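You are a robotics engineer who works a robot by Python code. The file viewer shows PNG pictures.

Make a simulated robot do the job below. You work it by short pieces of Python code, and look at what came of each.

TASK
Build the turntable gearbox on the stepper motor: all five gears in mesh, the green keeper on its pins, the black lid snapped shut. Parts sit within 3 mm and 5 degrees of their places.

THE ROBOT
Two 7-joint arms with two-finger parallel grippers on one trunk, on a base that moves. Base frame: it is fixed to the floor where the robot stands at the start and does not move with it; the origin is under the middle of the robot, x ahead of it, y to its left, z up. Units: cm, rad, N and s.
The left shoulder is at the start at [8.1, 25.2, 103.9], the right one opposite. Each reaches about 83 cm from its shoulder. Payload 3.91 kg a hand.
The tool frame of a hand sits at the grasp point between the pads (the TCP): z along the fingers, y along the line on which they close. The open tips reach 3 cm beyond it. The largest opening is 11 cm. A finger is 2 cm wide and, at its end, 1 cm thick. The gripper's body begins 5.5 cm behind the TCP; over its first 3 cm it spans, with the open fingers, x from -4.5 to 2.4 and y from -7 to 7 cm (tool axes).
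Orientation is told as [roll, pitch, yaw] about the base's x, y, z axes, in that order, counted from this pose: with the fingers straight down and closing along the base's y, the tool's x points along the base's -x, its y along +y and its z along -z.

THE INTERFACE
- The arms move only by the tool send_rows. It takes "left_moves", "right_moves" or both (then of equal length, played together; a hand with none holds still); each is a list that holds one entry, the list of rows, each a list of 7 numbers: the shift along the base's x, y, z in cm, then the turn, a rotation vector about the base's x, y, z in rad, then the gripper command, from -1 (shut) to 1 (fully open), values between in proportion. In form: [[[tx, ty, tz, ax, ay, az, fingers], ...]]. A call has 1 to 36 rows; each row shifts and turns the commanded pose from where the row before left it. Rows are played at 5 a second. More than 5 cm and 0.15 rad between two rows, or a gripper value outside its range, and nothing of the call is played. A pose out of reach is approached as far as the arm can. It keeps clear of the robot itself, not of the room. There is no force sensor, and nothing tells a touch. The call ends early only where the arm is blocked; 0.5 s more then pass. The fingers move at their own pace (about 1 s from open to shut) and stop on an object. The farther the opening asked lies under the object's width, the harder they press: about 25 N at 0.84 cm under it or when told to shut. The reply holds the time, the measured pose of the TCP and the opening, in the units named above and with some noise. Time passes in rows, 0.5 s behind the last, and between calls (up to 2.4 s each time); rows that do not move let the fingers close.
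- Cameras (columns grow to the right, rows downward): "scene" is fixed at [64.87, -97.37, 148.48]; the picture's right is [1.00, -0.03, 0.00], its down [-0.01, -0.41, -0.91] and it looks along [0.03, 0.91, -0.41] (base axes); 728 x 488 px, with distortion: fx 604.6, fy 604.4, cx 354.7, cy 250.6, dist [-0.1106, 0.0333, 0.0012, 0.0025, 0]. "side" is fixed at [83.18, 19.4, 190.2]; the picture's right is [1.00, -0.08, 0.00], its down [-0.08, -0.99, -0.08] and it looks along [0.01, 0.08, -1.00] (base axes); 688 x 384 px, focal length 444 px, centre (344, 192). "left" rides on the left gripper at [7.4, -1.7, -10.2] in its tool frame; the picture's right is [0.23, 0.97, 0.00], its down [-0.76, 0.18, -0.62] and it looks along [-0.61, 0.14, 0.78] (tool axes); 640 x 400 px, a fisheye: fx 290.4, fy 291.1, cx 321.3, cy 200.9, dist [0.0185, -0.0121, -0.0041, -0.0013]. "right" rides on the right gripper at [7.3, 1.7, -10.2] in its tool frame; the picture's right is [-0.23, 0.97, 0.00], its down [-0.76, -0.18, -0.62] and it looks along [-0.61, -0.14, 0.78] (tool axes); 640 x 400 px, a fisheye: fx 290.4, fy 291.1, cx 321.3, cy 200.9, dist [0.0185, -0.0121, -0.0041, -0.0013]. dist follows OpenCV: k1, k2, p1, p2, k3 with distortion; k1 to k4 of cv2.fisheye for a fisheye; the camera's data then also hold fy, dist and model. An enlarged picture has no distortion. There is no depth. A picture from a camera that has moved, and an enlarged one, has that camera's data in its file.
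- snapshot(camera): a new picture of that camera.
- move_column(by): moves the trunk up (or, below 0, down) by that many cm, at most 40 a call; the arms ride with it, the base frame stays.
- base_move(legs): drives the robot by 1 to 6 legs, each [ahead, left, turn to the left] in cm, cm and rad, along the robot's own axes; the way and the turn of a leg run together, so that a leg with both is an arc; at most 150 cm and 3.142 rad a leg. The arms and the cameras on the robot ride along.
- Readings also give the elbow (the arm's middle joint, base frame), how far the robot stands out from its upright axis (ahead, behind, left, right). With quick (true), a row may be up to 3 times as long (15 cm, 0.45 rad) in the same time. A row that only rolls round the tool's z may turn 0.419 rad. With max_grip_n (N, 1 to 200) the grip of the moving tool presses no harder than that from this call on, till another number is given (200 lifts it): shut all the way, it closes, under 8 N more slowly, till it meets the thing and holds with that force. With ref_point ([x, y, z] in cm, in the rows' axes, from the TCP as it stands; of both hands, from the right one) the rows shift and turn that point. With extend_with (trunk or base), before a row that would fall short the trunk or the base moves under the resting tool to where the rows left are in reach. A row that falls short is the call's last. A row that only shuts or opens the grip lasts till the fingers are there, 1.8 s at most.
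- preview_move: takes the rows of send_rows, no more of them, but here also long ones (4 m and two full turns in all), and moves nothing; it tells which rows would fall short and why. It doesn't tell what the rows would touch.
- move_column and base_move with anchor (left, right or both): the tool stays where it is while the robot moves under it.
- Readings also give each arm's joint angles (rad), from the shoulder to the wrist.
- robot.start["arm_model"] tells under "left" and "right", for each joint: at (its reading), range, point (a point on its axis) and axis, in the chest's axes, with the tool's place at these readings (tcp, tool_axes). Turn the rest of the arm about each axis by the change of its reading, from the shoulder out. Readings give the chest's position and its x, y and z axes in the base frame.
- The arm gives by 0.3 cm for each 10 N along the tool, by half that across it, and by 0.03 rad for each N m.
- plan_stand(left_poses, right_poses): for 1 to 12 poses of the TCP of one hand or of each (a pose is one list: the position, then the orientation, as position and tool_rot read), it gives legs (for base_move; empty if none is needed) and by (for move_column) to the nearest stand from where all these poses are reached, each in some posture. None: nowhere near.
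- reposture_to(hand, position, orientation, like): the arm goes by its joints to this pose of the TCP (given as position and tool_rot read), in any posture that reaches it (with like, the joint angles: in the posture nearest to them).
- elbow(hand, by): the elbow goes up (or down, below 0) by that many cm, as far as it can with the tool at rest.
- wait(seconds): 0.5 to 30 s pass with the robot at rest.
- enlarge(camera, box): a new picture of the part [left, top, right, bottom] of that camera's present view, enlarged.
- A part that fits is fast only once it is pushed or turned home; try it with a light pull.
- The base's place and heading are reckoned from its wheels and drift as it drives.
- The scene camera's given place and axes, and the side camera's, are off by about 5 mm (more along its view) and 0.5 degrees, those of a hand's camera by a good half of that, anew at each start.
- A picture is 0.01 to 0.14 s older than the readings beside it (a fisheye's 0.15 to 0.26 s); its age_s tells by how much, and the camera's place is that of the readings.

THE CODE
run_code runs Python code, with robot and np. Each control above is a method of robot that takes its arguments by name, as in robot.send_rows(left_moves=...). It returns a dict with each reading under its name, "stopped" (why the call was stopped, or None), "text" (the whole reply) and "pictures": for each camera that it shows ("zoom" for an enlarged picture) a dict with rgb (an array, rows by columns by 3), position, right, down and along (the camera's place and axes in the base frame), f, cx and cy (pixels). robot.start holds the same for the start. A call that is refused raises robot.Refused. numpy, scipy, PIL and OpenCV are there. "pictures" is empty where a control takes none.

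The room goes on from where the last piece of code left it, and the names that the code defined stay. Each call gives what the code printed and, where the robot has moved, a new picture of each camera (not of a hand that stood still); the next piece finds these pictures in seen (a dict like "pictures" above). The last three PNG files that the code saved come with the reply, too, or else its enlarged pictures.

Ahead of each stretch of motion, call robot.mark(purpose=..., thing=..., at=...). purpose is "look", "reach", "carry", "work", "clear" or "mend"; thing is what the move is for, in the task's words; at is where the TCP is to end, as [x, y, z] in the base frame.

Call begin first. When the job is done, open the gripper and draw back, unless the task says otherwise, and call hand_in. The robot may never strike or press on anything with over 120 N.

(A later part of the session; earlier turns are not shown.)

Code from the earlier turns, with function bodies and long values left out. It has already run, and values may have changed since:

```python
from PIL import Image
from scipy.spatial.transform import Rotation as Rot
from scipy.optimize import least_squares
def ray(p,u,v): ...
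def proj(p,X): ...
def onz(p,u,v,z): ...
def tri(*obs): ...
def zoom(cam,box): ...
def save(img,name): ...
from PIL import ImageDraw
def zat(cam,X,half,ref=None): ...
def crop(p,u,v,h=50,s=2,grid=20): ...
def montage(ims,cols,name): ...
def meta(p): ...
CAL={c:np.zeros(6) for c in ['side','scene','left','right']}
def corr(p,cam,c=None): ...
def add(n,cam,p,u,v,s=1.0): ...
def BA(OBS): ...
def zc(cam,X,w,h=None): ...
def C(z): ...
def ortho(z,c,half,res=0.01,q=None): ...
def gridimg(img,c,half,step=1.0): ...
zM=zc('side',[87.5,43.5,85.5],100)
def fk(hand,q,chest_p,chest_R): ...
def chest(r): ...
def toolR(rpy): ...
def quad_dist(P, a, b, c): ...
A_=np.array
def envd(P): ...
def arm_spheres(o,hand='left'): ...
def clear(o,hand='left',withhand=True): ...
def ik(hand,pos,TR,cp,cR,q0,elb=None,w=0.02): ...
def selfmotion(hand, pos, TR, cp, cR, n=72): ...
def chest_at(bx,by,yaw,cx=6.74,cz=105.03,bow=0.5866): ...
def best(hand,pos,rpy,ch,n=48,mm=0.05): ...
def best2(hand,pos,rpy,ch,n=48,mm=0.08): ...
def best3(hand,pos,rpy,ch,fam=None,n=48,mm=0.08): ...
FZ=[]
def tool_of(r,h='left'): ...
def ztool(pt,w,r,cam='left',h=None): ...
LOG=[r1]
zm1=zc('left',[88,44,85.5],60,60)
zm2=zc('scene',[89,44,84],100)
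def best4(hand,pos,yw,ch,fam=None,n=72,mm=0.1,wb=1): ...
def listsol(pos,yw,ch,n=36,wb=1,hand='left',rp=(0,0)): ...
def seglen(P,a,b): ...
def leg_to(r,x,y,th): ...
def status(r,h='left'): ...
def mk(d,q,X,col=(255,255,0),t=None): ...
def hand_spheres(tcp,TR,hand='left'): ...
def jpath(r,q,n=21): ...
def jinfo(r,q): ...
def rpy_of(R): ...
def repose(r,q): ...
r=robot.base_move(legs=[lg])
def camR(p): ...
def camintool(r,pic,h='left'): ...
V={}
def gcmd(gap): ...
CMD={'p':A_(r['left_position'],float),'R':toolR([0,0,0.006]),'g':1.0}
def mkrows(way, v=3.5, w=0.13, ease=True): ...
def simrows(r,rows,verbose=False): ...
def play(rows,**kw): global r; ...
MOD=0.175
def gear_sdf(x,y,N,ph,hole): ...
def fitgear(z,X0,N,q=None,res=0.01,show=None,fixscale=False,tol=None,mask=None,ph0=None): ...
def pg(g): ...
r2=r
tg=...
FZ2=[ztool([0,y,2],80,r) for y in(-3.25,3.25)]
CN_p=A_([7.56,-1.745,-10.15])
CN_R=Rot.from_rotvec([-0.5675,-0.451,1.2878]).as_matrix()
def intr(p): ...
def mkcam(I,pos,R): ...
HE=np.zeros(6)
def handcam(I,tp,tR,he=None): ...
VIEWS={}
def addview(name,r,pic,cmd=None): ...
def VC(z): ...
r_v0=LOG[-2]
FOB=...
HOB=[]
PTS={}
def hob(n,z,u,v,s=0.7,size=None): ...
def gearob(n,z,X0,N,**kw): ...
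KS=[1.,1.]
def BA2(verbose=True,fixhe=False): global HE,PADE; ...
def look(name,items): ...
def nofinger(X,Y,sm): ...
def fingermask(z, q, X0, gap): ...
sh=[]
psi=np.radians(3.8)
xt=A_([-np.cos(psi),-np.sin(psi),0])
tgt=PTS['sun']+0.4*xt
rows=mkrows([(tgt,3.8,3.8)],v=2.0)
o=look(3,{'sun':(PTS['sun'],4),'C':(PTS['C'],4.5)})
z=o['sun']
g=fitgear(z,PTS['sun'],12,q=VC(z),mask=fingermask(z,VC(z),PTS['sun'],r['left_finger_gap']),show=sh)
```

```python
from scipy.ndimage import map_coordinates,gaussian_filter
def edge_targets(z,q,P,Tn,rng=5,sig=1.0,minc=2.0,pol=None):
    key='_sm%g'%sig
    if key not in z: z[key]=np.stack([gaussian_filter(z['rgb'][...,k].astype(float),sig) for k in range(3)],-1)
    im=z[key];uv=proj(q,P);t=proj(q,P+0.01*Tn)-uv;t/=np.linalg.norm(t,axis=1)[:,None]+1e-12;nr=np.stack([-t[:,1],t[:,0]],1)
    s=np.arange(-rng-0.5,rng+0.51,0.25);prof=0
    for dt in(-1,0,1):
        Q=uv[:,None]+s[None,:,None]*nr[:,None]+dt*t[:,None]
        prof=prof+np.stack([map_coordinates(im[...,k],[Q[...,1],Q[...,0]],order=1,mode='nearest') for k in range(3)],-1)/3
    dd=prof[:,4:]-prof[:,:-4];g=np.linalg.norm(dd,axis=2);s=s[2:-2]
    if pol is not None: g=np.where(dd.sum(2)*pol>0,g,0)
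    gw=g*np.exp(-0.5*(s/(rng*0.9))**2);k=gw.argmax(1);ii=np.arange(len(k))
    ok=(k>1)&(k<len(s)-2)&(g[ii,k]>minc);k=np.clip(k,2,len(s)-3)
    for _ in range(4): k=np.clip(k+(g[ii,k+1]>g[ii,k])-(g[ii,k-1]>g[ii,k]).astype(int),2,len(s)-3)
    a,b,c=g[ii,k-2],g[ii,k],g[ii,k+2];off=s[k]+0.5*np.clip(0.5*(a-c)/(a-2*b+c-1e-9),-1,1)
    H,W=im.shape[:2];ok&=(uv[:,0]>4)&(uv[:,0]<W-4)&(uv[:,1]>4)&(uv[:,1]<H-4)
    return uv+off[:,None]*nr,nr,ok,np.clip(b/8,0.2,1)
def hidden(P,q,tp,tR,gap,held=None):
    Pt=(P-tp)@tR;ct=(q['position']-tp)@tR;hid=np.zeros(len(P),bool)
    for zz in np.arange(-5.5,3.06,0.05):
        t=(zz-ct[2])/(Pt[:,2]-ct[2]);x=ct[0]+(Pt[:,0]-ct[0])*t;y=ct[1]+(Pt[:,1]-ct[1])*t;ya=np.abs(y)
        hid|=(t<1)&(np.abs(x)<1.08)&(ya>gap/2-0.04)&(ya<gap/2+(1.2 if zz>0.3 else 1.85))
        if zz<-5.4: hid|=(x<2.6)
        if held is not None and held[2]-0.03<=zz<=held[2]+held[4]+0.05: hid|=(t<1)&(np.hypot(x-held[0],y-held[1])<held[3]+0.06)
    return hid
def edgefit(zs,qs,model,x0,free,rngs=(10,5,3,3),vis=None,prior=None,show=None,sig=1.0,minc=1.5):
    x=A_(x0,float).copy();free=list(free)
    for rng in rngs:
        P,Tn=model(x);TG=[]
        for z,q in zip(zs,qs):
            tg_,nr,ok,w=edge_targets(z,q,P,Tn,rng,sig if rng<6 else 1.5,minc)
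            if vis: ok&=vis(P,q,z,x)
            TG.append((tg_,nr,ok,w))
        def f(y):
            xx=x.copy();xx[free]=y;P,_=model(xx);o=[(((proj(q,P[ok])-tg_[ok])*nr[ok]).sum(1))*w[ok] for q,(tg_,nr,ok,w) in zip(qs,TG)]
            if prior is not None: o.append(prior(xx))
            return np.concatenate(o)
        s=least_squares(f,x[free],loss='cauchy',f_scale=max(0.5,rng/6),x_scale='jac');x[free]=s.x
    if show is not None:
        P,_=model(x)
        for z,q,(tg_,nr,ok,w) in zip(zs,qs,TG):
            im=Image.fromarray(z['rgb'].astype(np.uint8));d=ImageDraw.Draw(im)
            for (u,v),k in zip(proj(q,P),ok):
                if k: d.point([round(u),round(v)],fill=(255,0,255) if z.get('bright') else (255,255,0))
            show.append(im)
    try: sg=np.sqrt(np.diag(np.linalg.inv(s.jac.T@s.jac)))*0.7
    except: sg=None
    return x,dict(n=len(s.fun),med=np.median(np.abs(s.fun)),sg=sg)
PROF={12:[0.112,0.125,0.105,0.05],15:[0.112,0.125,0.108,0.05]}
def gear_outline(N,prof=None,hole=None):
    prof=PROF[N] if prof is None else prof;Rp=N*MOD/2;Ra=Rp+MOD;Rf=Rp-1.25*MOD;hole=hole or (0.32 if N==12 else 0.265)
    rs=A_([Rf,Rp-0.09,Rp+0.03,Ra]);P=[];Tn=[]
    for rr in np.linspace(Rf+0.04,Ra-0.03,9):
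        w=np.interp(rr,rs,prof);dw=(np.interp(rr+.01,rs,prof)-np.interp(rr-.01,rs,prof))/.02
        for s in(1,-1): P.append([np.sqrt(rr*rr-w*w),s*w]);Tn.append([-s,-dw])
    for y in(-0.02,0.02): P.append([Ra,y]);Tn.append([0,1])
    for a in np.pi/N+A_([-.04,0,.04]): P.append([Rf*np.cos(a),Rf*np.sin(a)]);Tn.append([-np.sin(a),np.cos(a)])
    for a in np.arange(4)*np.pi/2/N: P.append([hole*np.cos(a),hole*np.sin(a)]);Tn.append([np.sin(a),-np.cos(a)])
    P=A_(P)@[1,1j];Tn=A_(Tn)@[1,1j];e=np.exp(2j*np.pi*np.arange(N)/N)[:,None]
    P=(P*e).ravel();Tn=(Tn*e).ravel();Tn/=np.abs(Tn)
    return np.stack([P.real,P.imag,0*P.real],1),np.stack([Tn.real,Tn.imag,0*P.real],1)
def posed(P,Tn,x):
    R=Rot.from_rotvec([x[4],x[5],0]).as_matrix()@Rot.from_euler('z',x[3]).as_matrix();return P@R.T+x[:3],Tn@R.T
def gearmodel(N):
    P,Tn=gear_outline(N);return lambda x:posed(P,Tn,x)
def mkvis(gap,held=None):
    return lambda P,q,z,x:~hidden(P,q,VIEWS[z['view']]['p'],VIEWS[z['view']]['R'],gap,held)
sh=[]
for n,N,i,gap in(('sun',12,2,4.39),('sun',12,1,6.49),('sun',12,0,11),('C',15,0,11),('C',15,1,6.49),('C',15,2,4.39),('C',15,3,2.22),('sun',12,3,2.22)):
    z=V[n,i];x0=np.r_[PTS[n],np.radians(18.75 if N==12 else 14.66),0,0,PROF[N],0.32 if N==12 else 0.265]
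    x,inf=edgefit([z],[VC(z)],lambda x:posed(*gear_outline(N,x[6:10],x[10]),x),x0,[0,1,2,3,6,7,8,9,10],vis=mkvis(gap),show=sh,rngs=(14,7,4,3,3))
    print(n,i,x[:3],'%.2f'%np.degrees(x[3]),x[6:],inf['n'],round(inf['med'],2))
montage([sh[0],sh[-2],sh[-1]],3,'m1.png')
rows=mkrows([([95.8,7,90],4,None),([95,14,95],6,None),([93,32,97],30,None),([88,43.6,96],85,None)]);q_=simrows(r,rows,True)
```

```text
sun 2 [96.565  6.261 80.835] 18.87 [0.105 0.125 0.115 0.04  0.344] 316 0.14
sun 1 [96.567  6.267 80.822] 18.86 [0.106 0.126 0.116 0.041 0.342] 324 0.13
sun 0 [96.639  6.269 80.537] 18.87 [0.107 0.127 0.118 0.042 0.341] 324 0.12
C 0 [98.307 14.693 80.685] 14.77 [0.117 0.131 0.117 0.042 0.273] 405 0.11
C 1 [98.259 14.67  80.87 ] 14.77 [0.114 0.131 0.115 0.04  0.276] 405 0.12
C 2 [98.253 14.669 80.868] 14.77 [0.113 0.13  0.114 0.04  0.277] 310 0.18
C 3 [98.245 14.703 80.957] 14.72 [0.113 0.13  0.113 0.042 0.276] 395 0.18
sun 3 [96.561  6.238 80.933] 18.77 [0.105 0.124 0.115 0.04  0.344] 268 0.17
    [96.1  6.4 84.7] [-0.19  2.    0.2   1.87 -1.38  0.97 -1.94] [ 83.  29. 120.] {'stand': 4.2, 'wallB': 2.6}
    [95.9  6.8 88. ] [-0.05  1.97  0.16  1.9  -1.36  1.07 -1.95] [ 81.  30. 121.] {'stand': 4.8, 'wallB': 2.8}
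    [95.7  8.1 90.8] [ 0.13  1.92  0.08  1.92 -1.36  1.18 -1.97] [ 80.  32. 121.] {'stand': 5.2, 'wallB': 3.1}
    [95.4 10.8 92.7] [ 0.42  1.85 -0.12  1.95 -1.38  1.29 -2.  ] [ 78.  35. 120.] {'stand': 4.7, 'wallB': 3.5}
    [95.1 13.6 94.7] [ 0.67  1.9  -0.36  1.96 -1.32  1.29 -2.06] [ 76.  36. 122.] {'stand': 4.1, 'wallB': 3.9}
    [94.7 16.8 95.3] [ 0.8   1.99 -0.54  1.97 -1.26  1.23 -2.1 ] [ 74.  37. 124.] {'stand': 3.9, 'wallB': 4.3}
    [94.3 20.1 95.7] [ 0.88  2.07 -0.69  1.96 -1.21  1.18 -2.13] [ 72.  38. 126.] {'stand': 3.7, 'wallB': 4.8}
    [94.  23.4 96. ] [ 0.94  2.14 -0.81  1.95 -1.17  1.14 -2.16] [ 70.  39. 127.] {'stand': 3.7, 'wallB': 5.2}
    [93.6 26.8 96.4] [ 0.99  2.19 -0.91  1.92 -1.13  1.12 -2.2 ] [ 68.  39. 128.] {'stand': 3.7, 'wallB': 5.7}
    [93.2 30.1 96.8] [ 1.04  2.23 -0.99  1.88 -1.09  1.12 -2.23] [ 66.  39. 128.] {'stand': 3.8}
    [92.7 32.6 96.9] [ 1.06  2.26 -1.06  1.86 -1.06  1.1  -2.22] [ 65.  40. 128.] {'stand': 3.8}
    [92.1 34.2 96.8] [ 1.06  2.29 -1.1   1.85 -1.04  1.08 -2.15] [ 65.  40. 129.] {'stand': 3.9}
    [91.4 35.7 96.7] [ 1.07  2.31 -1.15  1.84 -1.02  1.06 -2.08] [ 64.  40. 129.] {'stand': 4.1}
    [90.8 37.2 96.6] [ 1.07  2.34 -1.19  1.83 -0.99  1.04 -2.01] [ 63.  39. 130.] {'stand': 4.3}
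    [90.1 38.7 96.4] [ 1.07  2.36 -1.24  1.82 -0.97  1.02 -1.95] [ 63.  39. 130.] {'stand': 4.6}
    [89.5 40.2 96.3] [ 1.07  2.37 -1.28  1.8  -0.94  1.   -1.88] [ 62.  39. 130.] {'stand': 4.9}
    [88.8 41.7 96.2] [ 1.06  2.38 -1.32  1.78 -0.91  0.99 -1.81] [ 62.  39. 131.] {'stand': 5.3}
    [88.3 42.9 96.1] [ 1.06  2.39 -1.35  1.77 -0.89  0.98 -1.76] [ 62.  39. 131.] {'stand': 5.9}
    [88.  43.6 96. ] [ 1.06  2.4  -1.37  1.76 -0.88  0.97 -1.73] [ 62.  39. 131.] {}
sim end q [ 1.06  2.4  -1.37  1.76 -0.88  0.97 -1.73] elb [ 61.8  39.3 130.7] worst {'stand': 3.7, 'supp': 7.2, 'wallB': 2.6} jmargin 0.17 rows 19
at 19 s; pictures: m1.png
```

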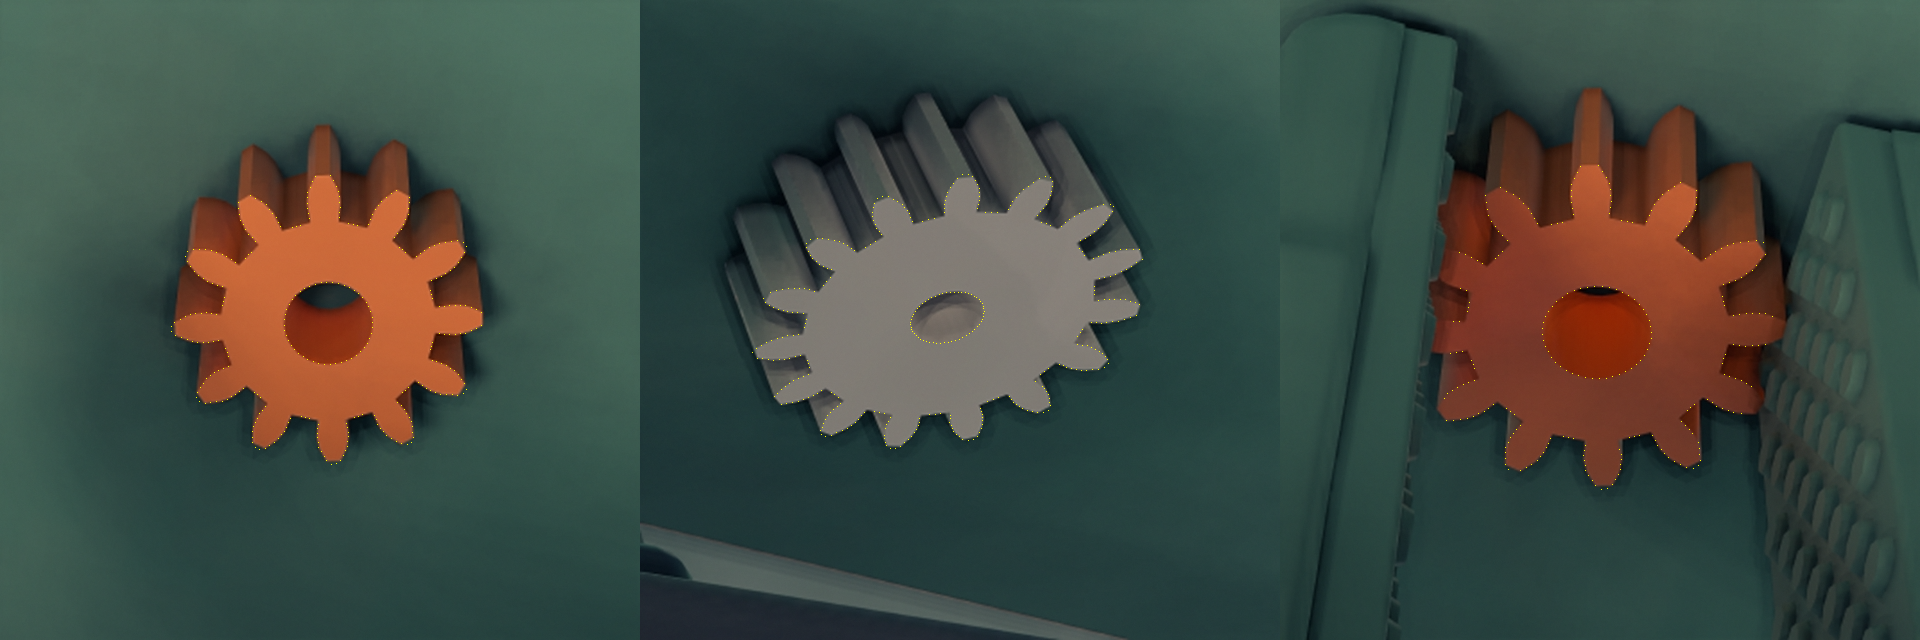

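```python
robot.mark(purpose='carry',thing='orange sun gear',at=[88,43.5,89.3])
play(rows)
o=look(4,{'mot':([88,44,86.5],11),'pins':([88,44,87],6),'held':(CMD['p']+CMD['R']@[-0.45,0,2.3],3.5),'B':(PTS['B'],4.5),'key':([76.3,42.8,80.5],7)})
montage([Image.fromarray(o[n]['rgb'].astype(np.uint8)) for n in('mot','pins')],2,'m1.png')
montage([Image.fromarray(o[n]['rgb'].astype(np.uint8)) for n in('held','B','key') if n in o],3,'m2.png')
```

```text
t 22.9 stop None | tcp [87.91, 43.63, 96.03] rot [-0.005, 0.001, 1.483] gap 2.22 | q [1.033, 2.405, -1.374, 1.761, -0.848, 0.948, -1.752] elb [62.03, 38.56, 131.48]
   fk-d [-0.02  0.03 -0.01] chest [36.73, -4.94, 112.37] base [32.49, -1.85, -0.707] clr {'stand': 6.2}
   cmd [88.  43.6 96. ] meas-cmd [-0.09  0.03  0.03] [-0.001 -0.005 -0.001]
at 23 s; pictures: scene, left, side, m1.png, m2.png
```

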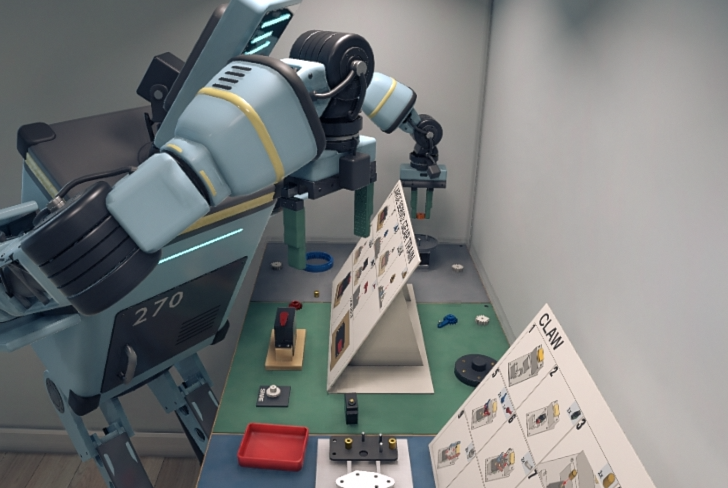

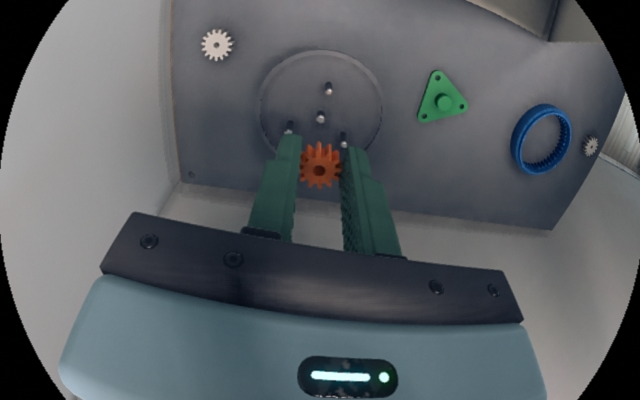

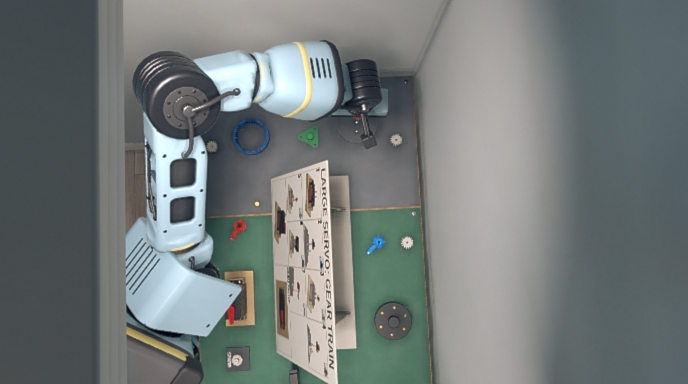

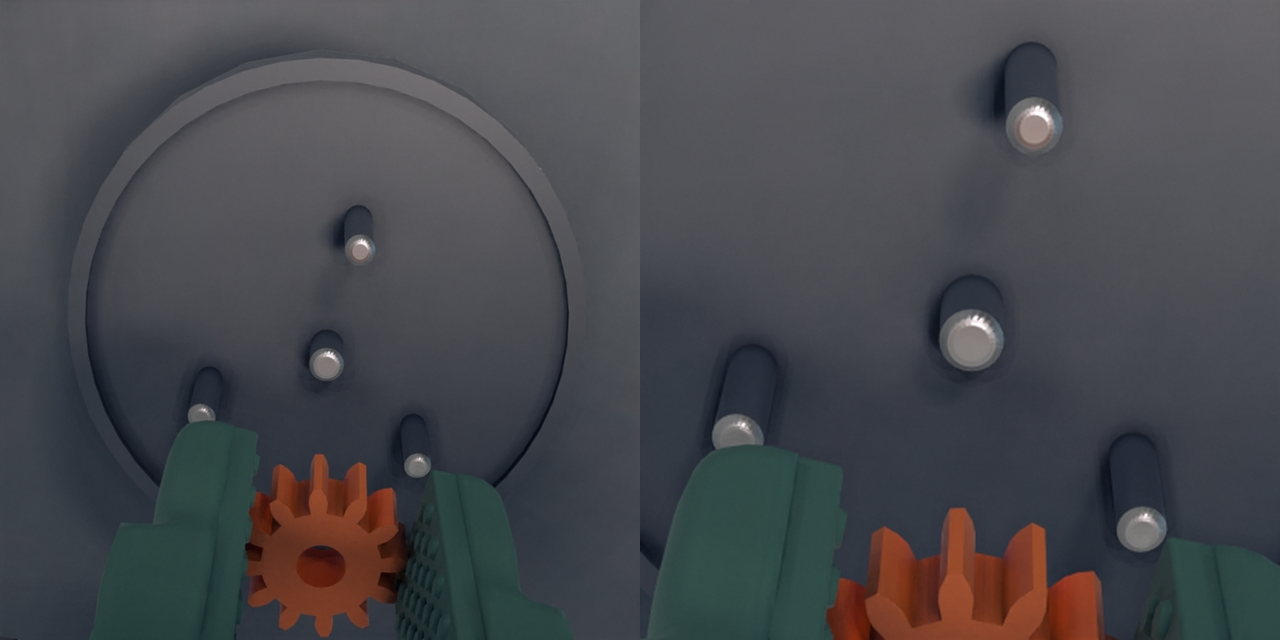

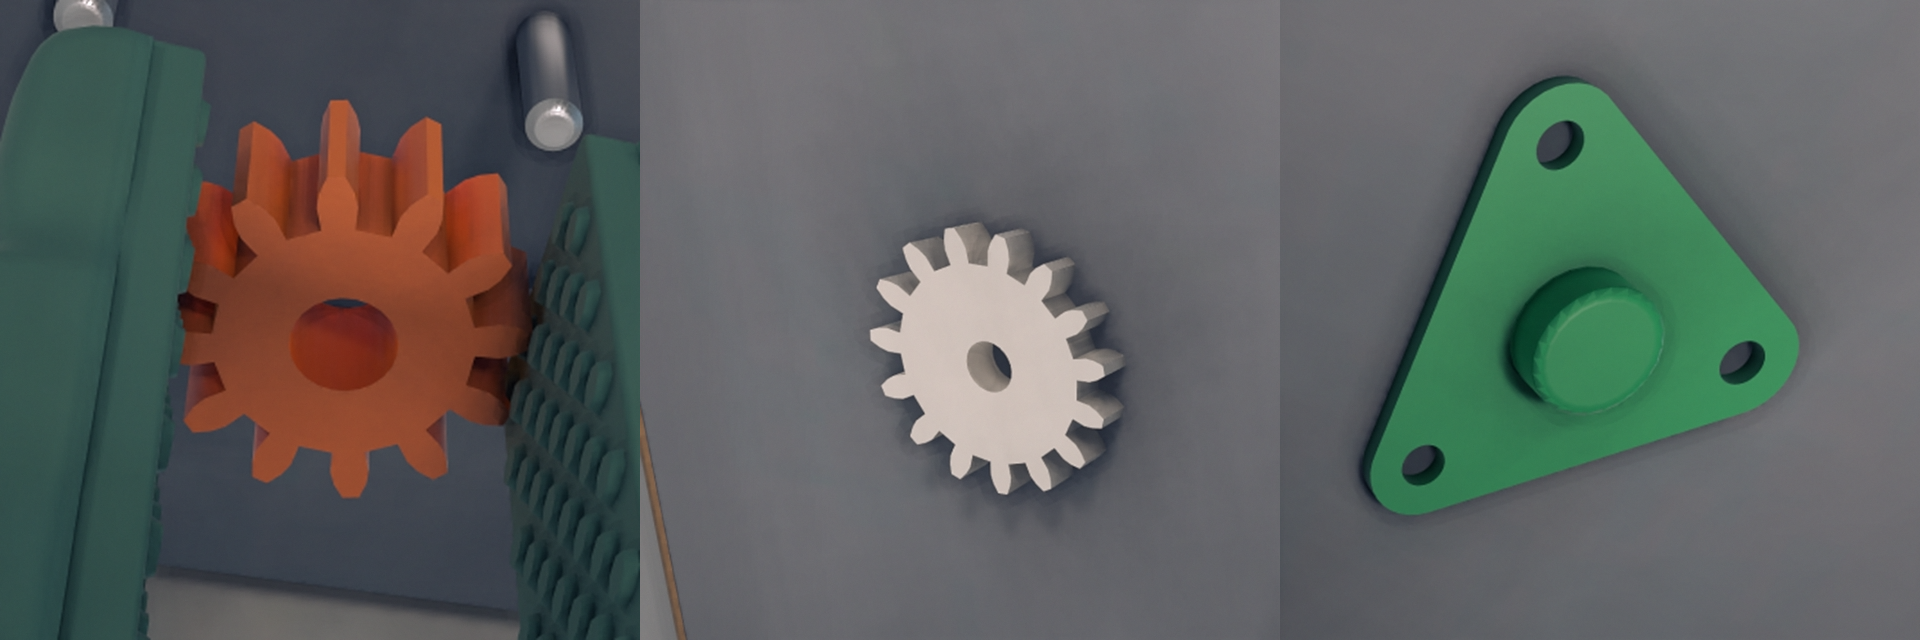

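```python
def edgefit(zs,qs,model,x0,free,rngs=(10,5,3,3),vis=None,prior=None,show=None,sig=1.0,minc=1.5):
    x=A_(x0,float).copy();free=list(free)
    for rng in rngs:
        TG=[]
        for i,(z,q) in enumerate(zip(zs,qs)):
            P,Tn=model(x,q,i);tg_,nr,ok,w=edge_targets(z,q,P,Tn,rng,sig if rng<6 else 1.5,minc)
            if vis: ok&=vis(P,q,z,x)
            TG.append((tg_,nr,ok,w))
        def f(y):
            xx=x.copy();xx[free]=y;o=[(((proj(q,model(xx,q,i)[0][ok])-tg_[ok])*nr[ok]).sum(1))*w[ok] for i,(q,(tg_,nr,ok,w)) in enumerate(zip(qs,TG))]
            if prior is not None: o.append(prior(xx))
            return np.concatenate(o)
        s=least_squares(f,x[free],loss='cauchy',f_scale=max(0.5,rng/6),x_scale='jac',max_nfev=30);x[free]=s.x
    if show is not None:
        for i,(z,q,(tg_,nr,ok,w)) in enumerate(zip(zs,qs,TG)):
            im=Image.fromarray(z['rgb'].astype(np.uint8));d=ImageDraw.Draw(im)
            for (u,v),k in zip(proj(q,model(x,q,i)[0]),ok):
                if k: d.ellipse([u-.7,v-.7,u+.7,v+.7],fill=(255,0,255))
            show.append(im)
    try: sg=np.sqrt(np.diag(np.linalg.inv(s.jac.T@s.jac)))*0.5
    except: sg=None
    return x,dict(n=len(s.fun),med=round(np.median(np.abs(s.fun)),2),sg=sg)
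GP={12:[0.105,0.125,0.115,0.045,0.343,1.205,0.83125],15:[0.113,0.13,0.114,0.042,0.276,1.48,1.09375]}
def gear_outline(N,gp=None,hole=True):
    gp=GP[N] if gp is None else gp;prof=gp[:4];Rh,Ra,Rf=gp[4:7];Rp=N*MOD/2
    rs=A_([Rf,Rp-0.09,Rp+0.03,Ra]);P=[];Tn=[]
    for rr in np.linspace(Rf+0.04,Ra-0.03,9):
        w=np.interp(rr,rs,prof);dw=(np.interp(rr+.01,rs,prof)-np.interp(rr-.01,rs,prof))/.02
        for s in(1,-1): P.append([np.sqrt(rr*rr-w*w),s*w]);Tn.append([-s,-dw])
    for y in(-0.02,0.02): P.append([Ra,y]);Tn.append([0,1])
    for a in np.pi/N+A_([-.04,0,.04]): P.append([Rf*np.cos(a),Rf*np.sin(a)]);Tn.append([-np.sin(a),np.cos(a)])
    if hole:
        for a in np.arange(4)*np.pi/2/N: P.append([Rh*np.cos(a),Rh*np.sin(a)]);Tn.append([np.sin(a),-np.cos(a)])
    P=A_(P)@[1,1j];Tn=A_(Tn)@[1,1j];e=np.exp(2j*np.pi*np.arange(N)/N)[:,None]
    P=(P*e).ravel();Tn=(Tn*e).ravel();Tn/=np.abs(Tn)
    return np.stack([P.real,P.imag,0*P.real],1),np.stack([Tn.real,Tn.imag,0*P.real],1)
def gearmodel(N,hole=True):
    P,Tn=gear_outline(N,hole=hole);return lambda x,q,i:posed(P,Tn,x)
def circ(c,R,n,a0=0,a1=2*np.pi):
    a=a0+(np.arange(n)+.5)/n*(a1-a0);return A_(c)+R*np.stack([np.cos(a),np.sin(a),0*a],1),np.stack([-np.sin(a),np.cos(a),0*a],1)
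def cat(L): return np.vstack([a for a,b in L]),np.vstack([b for a,b in L])
def pinedges(c,rp,h,rt,ch,q,z0=0.0):
    d=q['position'][:2]-c[:2];D=np.linalg.norm(d);az=np.arctan2(d[1],d[0]);be=np.arccos(min(rp/D,1));L=[]
    for s in(1,-1):
        zz=np.linspace(z0+0.1,h-ch-0.1,10);P=c+np.stack([rp*np.cos(az+s*be)+0*zz,rp*np.sin(az+s*be)+0*zz,zz],1);L.append((P,np.tile([0,0,1.],(10,1))))
    L.append(circ(c+[0,0,z0],rp,8,az-1.2,az+1.2));L.append(circ(c+[0,0,h-ch],rp,10,az+1.7,az+2*np.pi-1.7));L.append(circ(c+[0,0,h-ch],rp,8,az-1.3,az+1.3))
    return L
RP=13.5*MOD
MS=A_([4.55,4.87,0.3,0.24,1.65,0.3,1.0,0.1,0.1])  # Ri,Ro,hr,rp,hp,rs,hs,chp,chs
def motor_edges(x,ms,q,pins=(0,1,2),shaft=True,rim=(1,1)):
    c=x[:3];L=[]
    if rim[0]: L.append(circ(c+[0,0,ms[2]],ms[0],120))
    if rim[1]: L.append(circ(c+[0,0,ms[2]],ms[1],120))
    for k in pins:
        a=x[3]+k*2*np.pi/3;L+=pinedges(c+[RP*np.cos(a),RP*np.sin(a),0],ms[3],ms[4],0,ms[7],q)
    if shaft: L+=pinedges(c,ms[5],ms[6],0,ms[8],q)
    return cat(L)
zs_=[V['mot',4],V['pins',4]];qs=[VC(z) for z in zs_]
z=V['pins',4];q=qs[1]
tops=[onz(q,u,v,87.8) for u,v in((1142-640,527),(738-640,432),(1034-640,127))];print(tops,np.mean(tops,0),[np.linalg.norm(tops[i]-tops[i-1]) for i in range(3)],RP*3**.5)
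print(tri((q,971-640,342),(VC(V['mot',0]),*proj(corr(V['mot',0],'left',CAL['left']),[88.1,44.5,86])[0])))
print(tri((q,1034-640,127),(VC(V['mot',0]),*proj(corr(V['mot',0],'left',CAL['left']),[87.9,42.8,86])[0])))
print(tri((q,1030-640,66),(VC(V['mot',0]),*proj(corr(V['mot',0],'left',CAL['left']),[87.8,41.42,86])[0])))
```

```text
[array([85.948, 45.389, 87.8  ]), array([90.057, 44.956, 87.8  ]), array([87.652, 41.665, 87.8  ])] [87.886 44.003 87.8  ] [np.float64(4.095011587349256), np.float64(4.132137342915429), np.float64(4.07590002081637)] 4.091970032881472
(array([87.936, 44.083, 86.86 ]), array([0.056, 0.056]))
(array([87.689, 41.661, 87.774]), array([0.04, 0.04]))
(array([87.713, 41.599, 86.146]), array([0.039, 0.039]))
at 23 s; pictures: none, as the robot has not moved
```

```python
def held_cyl(Ra,h=0.95): return None
HELD=[-0.45,0,2.3,1.23,0.95]
sh=[]
x0=np.r_[87.89,44.01,86.15,np.radians(24),4.55,4.87,0.3,0.235,1.63,0.29,0.85,0.1,0.1]
x,inf=edgefit(zs_,qs,lambda x,q,i:motor_edges(x,x[4:],q),x0,[0,1,2,3,4,5,7,8,9,10],vis=mkvis(2.22,HELD),show=sh,rngs=(10,6,4,3,3),minc=1.0,prior=lambda x:A_([(x[8]-1.63)*3,(x[10]-.85)*3]))
print(x[:3],np.degrees(x[3]),x[4:],inf)
montage(sh,2,'m1.png')
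sh=[]
for n,N,i,gap in(('sun',12,2,4.39),('sun',12,1,6.49),('C',15,1,6.49),('C',15,3,2.22),('B',15,4,2.22)):
    z=V[n,i];x0=np.r_[PTS[n],np.radians({'sun':18.8,'C':14.7,'B':18.1}[n]),0,0,GP[N]]
    xx,inf=edgefit([z],[VC(z)],lambda x,q,i:posed(*gear_outline(N,x[6:]),x),x0,[0,1,3,6,7,8,9,10,11,12],vis=mkvis(gap),show=sh,rngs=(14,7,4,3,3))
    print(n,i,xx[:3],'%.2f'%np.degrees(xx[3]),xx[6:],inf['n'],inf['med'])
```

```text
[87.902 43.959 86.165] 24.451551478574483 [4.526 4.848 0.3   0.246 1.894 0.298 1.028 0.1   0.1  ] {'n': 482, 'med': np.float64(0.31), 'sg': array([0.001, 0.004, 0.012, 0.   , 0.002, 0.003, 0.001, 0.007, 0.002, 0.01 ])}
sun 2 [96.567  6.262 80.83 ] 18.88 [0.104 0.126 0.115 0.056 0.344 1.199 0.832] 324 0.13
sun 1 [96.565  6.266 80.83 ] 18.86 [0.105 0.126 0.115 0.057 0.342 1.199 0.832] 324 0.09
C 1 [98.268 14.679 80.842] 14.77 [0.114 0.131 0.115 0.058 0.277 1.461 1.096] 405 0.09
C 3 [98.332 14.799 80.842] 14.71 [0.114 0.13  0.118 0.06  0.279 1.472 1.104] 404 0.16
code36:30: RuntimeWarning: invalid value encountered in sqrt
  for s in(1,-1): P.append([np.sqrt(rr*rr-w*w),s*w]);Tn.append([-s,-dw])
B 4 [97.744 40.334 80.859] 18.49 [0.114 0.131 0.118 0.059 0.279 1.469 1.102] 405 0.09
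at 23 s; pictures: m1.png
```

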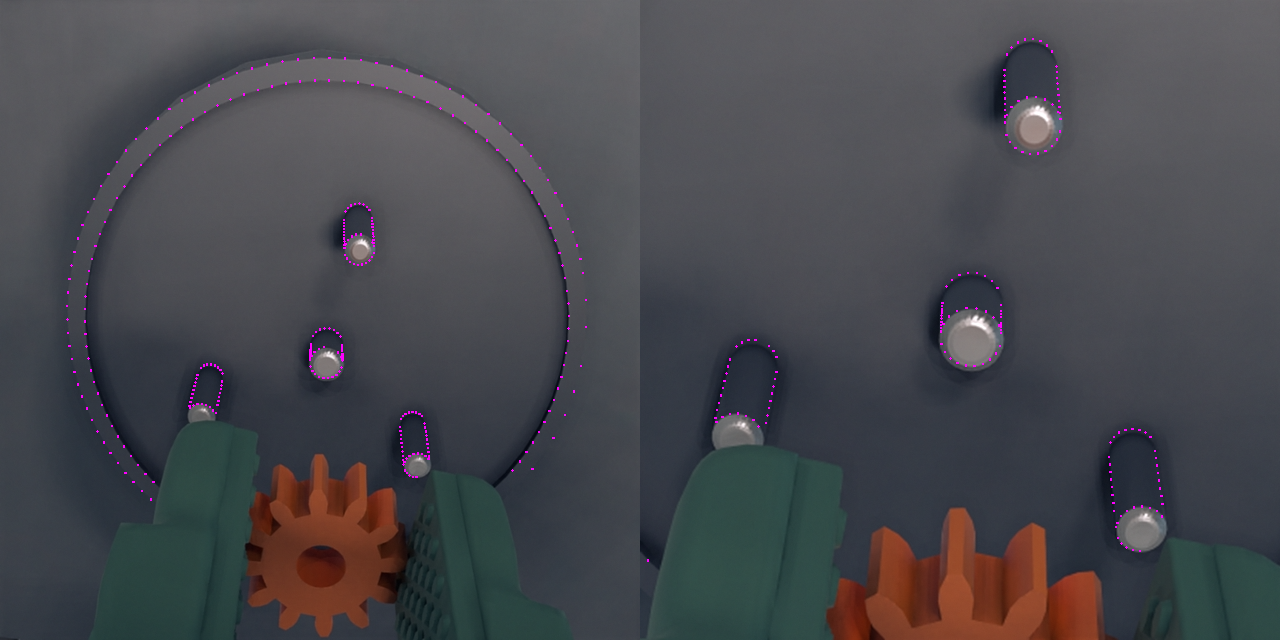

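```python
GP={12:[0.105,0.126,0.115,0.056,0.343,1.199,0.832],15:[0.114,0.131,0.116,0.058,0.2775,1.463,1.0965]}
zm1['cam']='left';zM['cam']='side'
zs_=[V['mot',4],V['pins',4],V['mot',0],V['mot',1],zm1,zM,zm2];qs=[VC(zs_[0]),VC(zs_[1]),VC(zs_[2]),VC(zs_[3]),C(zm1),C(zM),C(zm2)]
grp=[0,0,1,2,3,4,5]
# first the offset of each view, from the pin tops
def mm(x,q,i):
    xx=x[:4].copy();g=grp[i]
    if g: xx[:3]+=x[13+3*(g-1):16+3*(g-1)]
    return motor_edges(xx,x[4:13],q)
def visall(P,q,z,x):
    if z.get('view')==4: return ~hidden(P,q,VIEWS[4]['p'],VIEWS[4]['R'],2.22,HELD)
    uv=proj(q,P)
    if z is zm1: return uv[:,1]<347+uv[:,0]*0.165-6
    if z is zm2: return uv[:,0]>300+(uv[:,1]-150)*0.24+6
    return np.ones(len(P),bool)
x0=np.r_[87.9,44.0,86.2,np.radians(24.4),4.53,4.85,0.25,0.245,1.75,0.298,0.95,0.1,0.1,np.zeros(15)]
def off_from(i,u,v,X):
    o_,d=ray(qs[i],u,v);return (o_+d*((X-o_)@d))-X
X3=A_([87.9+RP*np.cos(np.radians(264.4)),44+RP*np.sin(np.radians(264.4)),87.95])
x0[19:22]=off_from(4,224,347,X3);x0[22:25]=off_from(5,*proj(qs[5],[87.75,41.95,85.5])[0],X3);x0[25:28]=off_from(6,338.5,182,X3)
x0[13:16]=off_from(2,*proj(corr(V['mot',0],'left'),[87.9,42.8,86])[0],X3)
print(x0[13:])
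sh=[]
x,inf=edgefit(zs_,qs,mm,x0,[0,1,2,3,4,5,6,7,8,9,10]+list(range(13,28)),vis=visall,show=sh,rngs=(10,7,5,4,3,3),minc=1.0,prior=lambda x:x[13:]*1.0)
print(x[:3],np.degrees(x[3]),x[4:13],x[13:].reshape(-1,3),inf)
montage(sh[1:],3,'m1.png')
```

```text
[ 0.05  -0.089 -0.069  0.     0.     0.    -0.015 -0.574 -0.242 -0.023 -0.221 -0.049 -0.079 -0.19  -0.464]
[87.903 43.958 86.235] 24.3701628727 [4.526 4.845 0.198 0.245 1.825 0.313 1.027 0.1   0.1  ] [[ 0.043 -0.021 -0.133]
 [ 0.016 -0.032 -0.183]
 [-0.135 -0.571 -0.132]
 [-0.034 -0.24   0.373]
 [-0.087 -0.423 -0.41 ]] {'n': 2281, 'med': np.float64(0.22), 'sg': array([0.001, 0.003, 0.008, 0.   , 0.002, 0.002, 0.003, 0.001, 0.004, 0.001, 0.005, 0.002, 0.015, 0.016, 0.004, 0.041, 0.027, 0.025, 0.01 , 0.022,
       0.004, 0.011, 0.048, 0.026, 0.143, 0.061])}
at 23 s; pictures: none, as the robot has not moved
```

```python
MS=x[4:13].copy();MTH=x[3]
montage([s.crop((s.width//2-240,s.height//2-200,s.width//2+240,s.height//2+200)) for s in sh[1:]],3,'m1.png')
HOB.clear()
def obs_from(n,z,X,size=True,s=0.5):
    q=VC(z);hob(n,z,*proj(q,X)[0],s=s,size=(X-q['position'])@q['along'] if size else None);PTS.setdefault(n,X.copy())
GPH={'sun':18.8,'C':14.7,'B':18.1}
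YAW=[]
def gearob2(n,z,N,gap,show=None,ph=None,held=None):
    x0=np.r_[PTS[n],np.radians(GPH[n] if ph is None else ph),0,0]
    xx,inf=edgefit([z],[VC(z)],gearmodel(N),x0,[0,1,2,3],vis=mkvis(gap,held),show=show,rngs=(14,7,4,3,3))
    print(n,z['view'],xx[:3],'%.2f'%np.degrees(xx[3]),inf['n'],inf['med'],inf['sg'][:3]);obs_from(n,z,xx[:3]);return xx
for n,N,i,gap in(('sun',12,2,4.39),('sun',12,1,6.49),('sun',12,0,11),('C',15,0,11),('C',15,1,6.49),('C',15,2,4.39),('C',15,3,2.22),('B',15,0,11),('B',15,1,6.49),('B',15,4,2.22)):
    gearob2(n,V[n,i],N,gap)
PTS['mot']=x[:3].copy()
def motob(zs,gap,held=None,show=None,rngs=(10,6,4,3,3),add=True,**kw):
    xx,inf=edgefit(zs,[VC(z) for z in zs],lambda x,q,i:motor_edges(x,MS,q,**kw),np.r_[PTS['mot'],MTH],[0,1,2,3],vis=mkvis(gap,held),show=show,rngs=rngs,minc=1.0)
    print('mot',zs[0]['view'],xx[:3],'%.2f'%np.degrees(xx[3]),inf['n'],inf['med'],inf['sg'][:3])
    if add:
        obs_from('mot',zs[0],xx[:3])
        for k in range(3):
            a=xx[3]+k*2*np.pi/3;obs_from('rim%d'%k,zs[0],xx[:3]+[4.5*np.cos(a),4.5*np.sin(a),0],size=False,s=1.5)
    return xx
motob([V['mot',4],V['pins',4]],2.22,HELD);motob([V['mot',0]],11);motob([V['mot',1]],6.49)
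BA2()
```

```text
sun 2 [96.568  6.262 80.828] 18.87 324 0.14 [0.004 0.001 0.008]
sun 1 [96.563  6.266 80.84 ] 18.86 324 0.1 [0.007 0.002 0.024]
sun 0 [96.612  6.27  80.652] 18.87 324 0.11 [0.013 0.001 0.054]
C 0 [98.311 14.695 80.673] 14.77 405 0.12 [0.012 0.007 0.044]
C 1 [98.279 14.689 80.809] 14.77 405 0.1 [0.007 0.007 0.02 ]
C 2 [98.285 14.704 80.811] 14.77 314 0.15 [0.005 0.006 0.009]
C 3 [98.273 14.734 80.92 ] 14.71 404 0.15 [0.004 0.004 0.005]
B 0 [97.739 40.393 80.651] 18.14 405 0.09 [0.014 0.036 0.053]
B 1 [97.733 40.423 80.705] 18.18 405 0.09 [0.011 0.038 0.035]
B 4 [97.706 40.316 80.967] 18.49 405 0.09 [0.004 0.002 0.013]
mot 4 [87.903 43.958 86.236] 24.46 485 0.21 [0.001 0.001 0.004]
mot 0 [87.946 43.936 86.103] 24.11 418 0.17 [0.001 0.009 0.011]
mot 1 [87.919 43.927 86.052] 24.17 411 0.29 [0.004 0.039 0.026]
he [-0.018 -0.006 -0.31 ] [ 0.5 -0.1 -1.5] sig [0.045 0.024 0.065] [1.6 1.5 1.2] e 0.102 ks [0.996 0.997]
   B [97.649 40.295 80.99 ] [0.05 0.06 0.09]
   C [98.229 14.705 80.976] [0.05 0.03 0.09]
   mot [87.895 43.908 86.284] [0.05 0.06 0.09]
   rim0 [91.99  45.796 86.222] [0.06 0.11 0.16]
   rim1 [84.251 46.508 86.311] [0.06 0.1  0.15]
   rim2 [87.454 39.457 86.24 ] [0.05 0.06 0.12]
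   sun [96.544  6.314 80.927] [0.05 0.03 0.1 ]
rms 0.48 []
   view 1 est-cmd [ 0.031  0.022 -0.052] [-1.   1.1  1.2] adj [ 0.02  0.02 -0.05]
   view 2 est-cmd [-0.029 -0.013  0.129] [ 1.   2.8 -0.8] adj [0.01 0.01 0.06]
   view 3 est-cmd [-0.101 -0.015  0.118] [-5.  -0.9 -1.1] adj [-0.    0.01 -0.02]
   view 4 est-cmd [-0.164  0.065  0.037] [-0.7 -3.8  0.6] adj [ 0.   -0.01 -0.04]
at 23 s; pictures: m1.png
```

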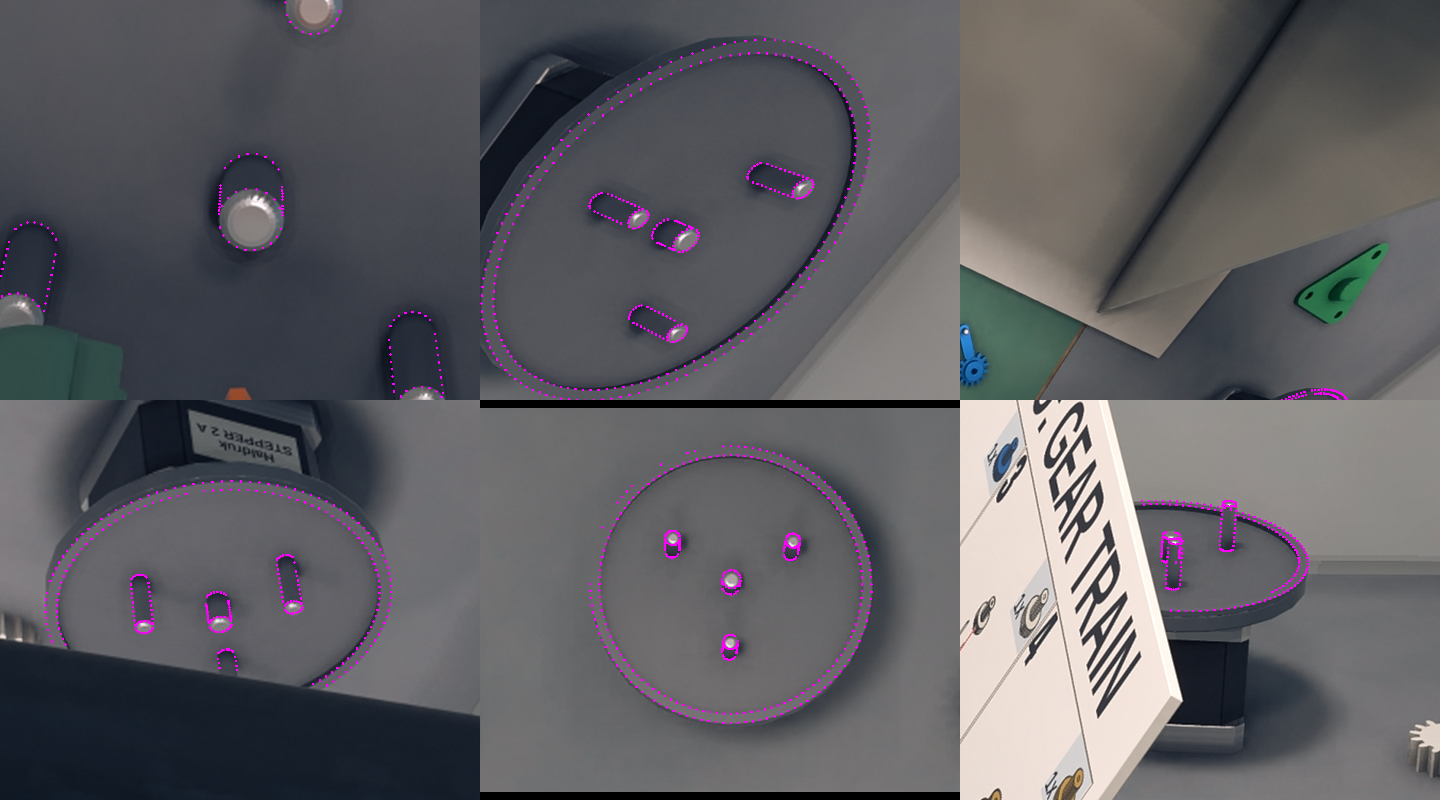

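```python
def heldfit(z,N,gap,guess,ph,show=None,tilt=True):
    tp,tR=VIEWS[z['view']]['p'],VIEWS[z['view']]['R'];q=VC(z)
    x0=np.r_[tp+tR@A_(guess[:3]),np.radians(ph),0,0]
    xx,inf=edgefit([z],[q],gearmodel(N),x0,[0,1,2,3],vis=mkvis(gap),show=None,rngs=(20,12,7,4))
    xx,inf=edgefit([z],[q],gearmodel(N),xx,[0,1,2,3]+([4,5] if tilt else []),vis=mkvis(gap),show=show,rngs=(4,3,3))
    X=q['position']+(xx[:3]-q['position'])*KS[int(N==12)]
    t=tR.T@(X-tp);yw=np.degrees(rpy_of(tR)[2])
    print('held: tool',t,'world',X,'ph %.2f (in hand %.2f)'%(np.degrees(xx[3])%(360/N),(np.degrees(xx[3])-yw)%(360/N)),'tilt deg',np.degrees(xx[4:6]).round(2),inf['n'],inf['med'],inf['sg'].round(3))
    return dict(t=t,X=X,ph=np.degrees(xx[3]),phh=(np.degrees(xx[3])-yw)%(360/N),tilt=xx[4:6])
sh=[]
h3=heldfit(V['sun',3],12,2.22,[-0.45,0,2.3],18.8,sh)
h4=heldfit(V['held',4],12,2.22,h3['t'],85+15,sh)
# thickness of the gears from their lower tooth tips
def thick(z,N,X,ph):
    q=VC(z);az=np.arctan2(*(q['position'][:2]-X[:2])[::-1]);k=np.round((az-np.radians(ph))/(2*np.pi/N))
    def m(x,q,i):
        L=[]
        for kk in(k-1,k,k+1):
            a=np.radians(ph)+kk*2*np.pi/N;L.append(circ(X-[0,0,x[0]],GP[N][5],3,a-0.025,a+0.025))
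        return cat(L)
    return edgefit([z],[q],m,[0.95],[0],rngs=(10,5,3))[0]
print(thick(V['held',4],12,h4['X'],h4['ph']),thick(V['C',3],15,PTS['C'],14.7),thick(V['C',2],15,PTS['C'],14.7))
montage(sh,2,'m1.png')
```

```text
held: tool [-0.468 -0.004  2.328] world [96.532  6.236 80.96 ] ph 18.86 (in hand 15.12) tilt deg [0.32 0.05] 275 0.2 [0.006 0.002 0.009 0.001 0.001 0.001]
held: tool [-0.47  -0.005  2.329] world [87.891 44.131 93.708] ph 10.16 (in hand 15.13) tilt deg [-0.07  0.37] 276 0.19 [0.001 0.006 0.009 0.001 0.001 0.001]
[0.996] [0.99] [0.986]
at 23 s; pictures: m1.png
```

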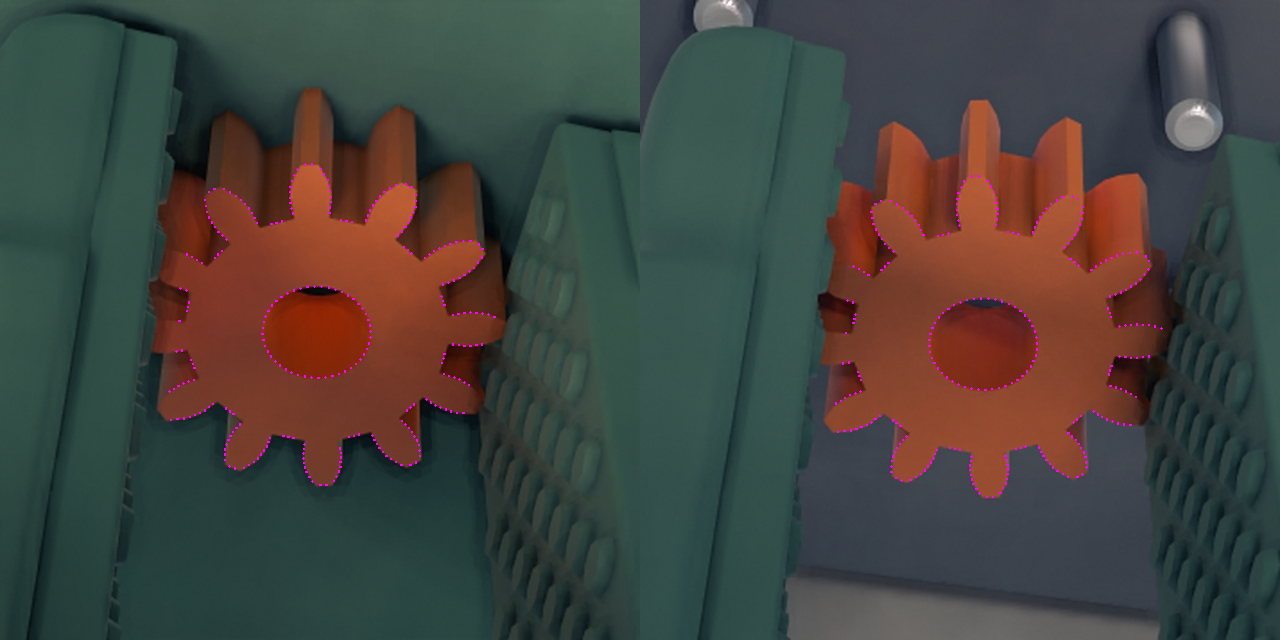

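```python
def curyaw(): return np.degrees(rpy_of(CMD['R'])[2])
def shift(d,dyaw=0,gap=None,about=None,**kw):
    R=Rot.from_euler('z',np.radians(dyaw)).as_matrix()@CMD['R'];p=CMD['p']+A_(d,float)
    if about is not None: p=p+CMD['R']@about-R@about
    return mkrows([(p,R,gap)],**kw)
d=PTS['mot']+[0,0,1.03+0.3+1.0]-h4['X'];print(d)
rows=shift(d,-0.7,about=h4['t'],v=2.0);simrows(r,rows);play(rows)
def hover(name,N,guess,ph,gap=None,pins=(0,1,2),shaft=True,extra={}):
    gap=r['left_finger_gap']
    o=look(name,dict({'mot':(PTS['mot'],11),'pins':(PTS['mot']+[0,0,1],7),'held':(CMD['p']+CMD['R']@guess,3.8)},**extra))
    sh=[];hd=heldfit(o['held'],N,gap,guess,ph,sh)
    xm=motob([o['mot'],o['pins']],gap,list(hd['t'])+[GP[N][5],1.0],show=sh,pins=pins,shaft=shaft)
    q=VC(o['mot']);M=q['position']+(xm[:3]-q['position'])*KS[0]
    montage(sh,3,'m1.png')
    return hd,M,xm[3],o
hd,M,th,o=hover(5,12,h4['t'],84.3+15.13)
print('motor',M,'gear bottom - shaft top',hd['X']-[0,0,1]-M-[0,0,1.03])
```

```text
[ 0.005 -0.223 -5.093]
sim end q [ 1.02  2.31 -1.44  1.77 -0.9   0.83 -1.73] elb [ 64.2  39.6 129.2] worst {'stand': 6.1} jmargin 0.17 rows 5
t 24.3 stop None | tcp [87.84, 43.3, 90.84] rot [-0.002, 0.0, 1.476] gap 2.22 | q [1.028, 2.318, -1.449, 1.777, -0.897, 0.824, -1.724] elb [64.21, 39.46, 129.27]
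   fk-d [-0.02  0.06  0.01] chest [36.73, -4.94, 112.37] base [32.49, -1.85, -0.707] clr {'stand': 6.7}
   cmd [88.   43.38 90.91] meas-cmd [-0.16 -0.08 -0.07] [-0.    -0.002  0.005]
held: tool [-0.466 -0.005  2.322] world [87.793 43.874 88.478] ph 9.65 (in hand 15.13) tilt deg [-0.08  0.43] 274 0.2 [0.001 0.006 0.009 0.001 0.001 0.001]
mot 5 [87.849 44.025 86.038] 24.33 281 0.18 [0.001 0.002 0.003]
motor [87.852 43.994 86.095] gear bottom - shaft top [-0.059 -0.12   0.353]
at 24 s; pictures: scene, left, side, m1.png
```

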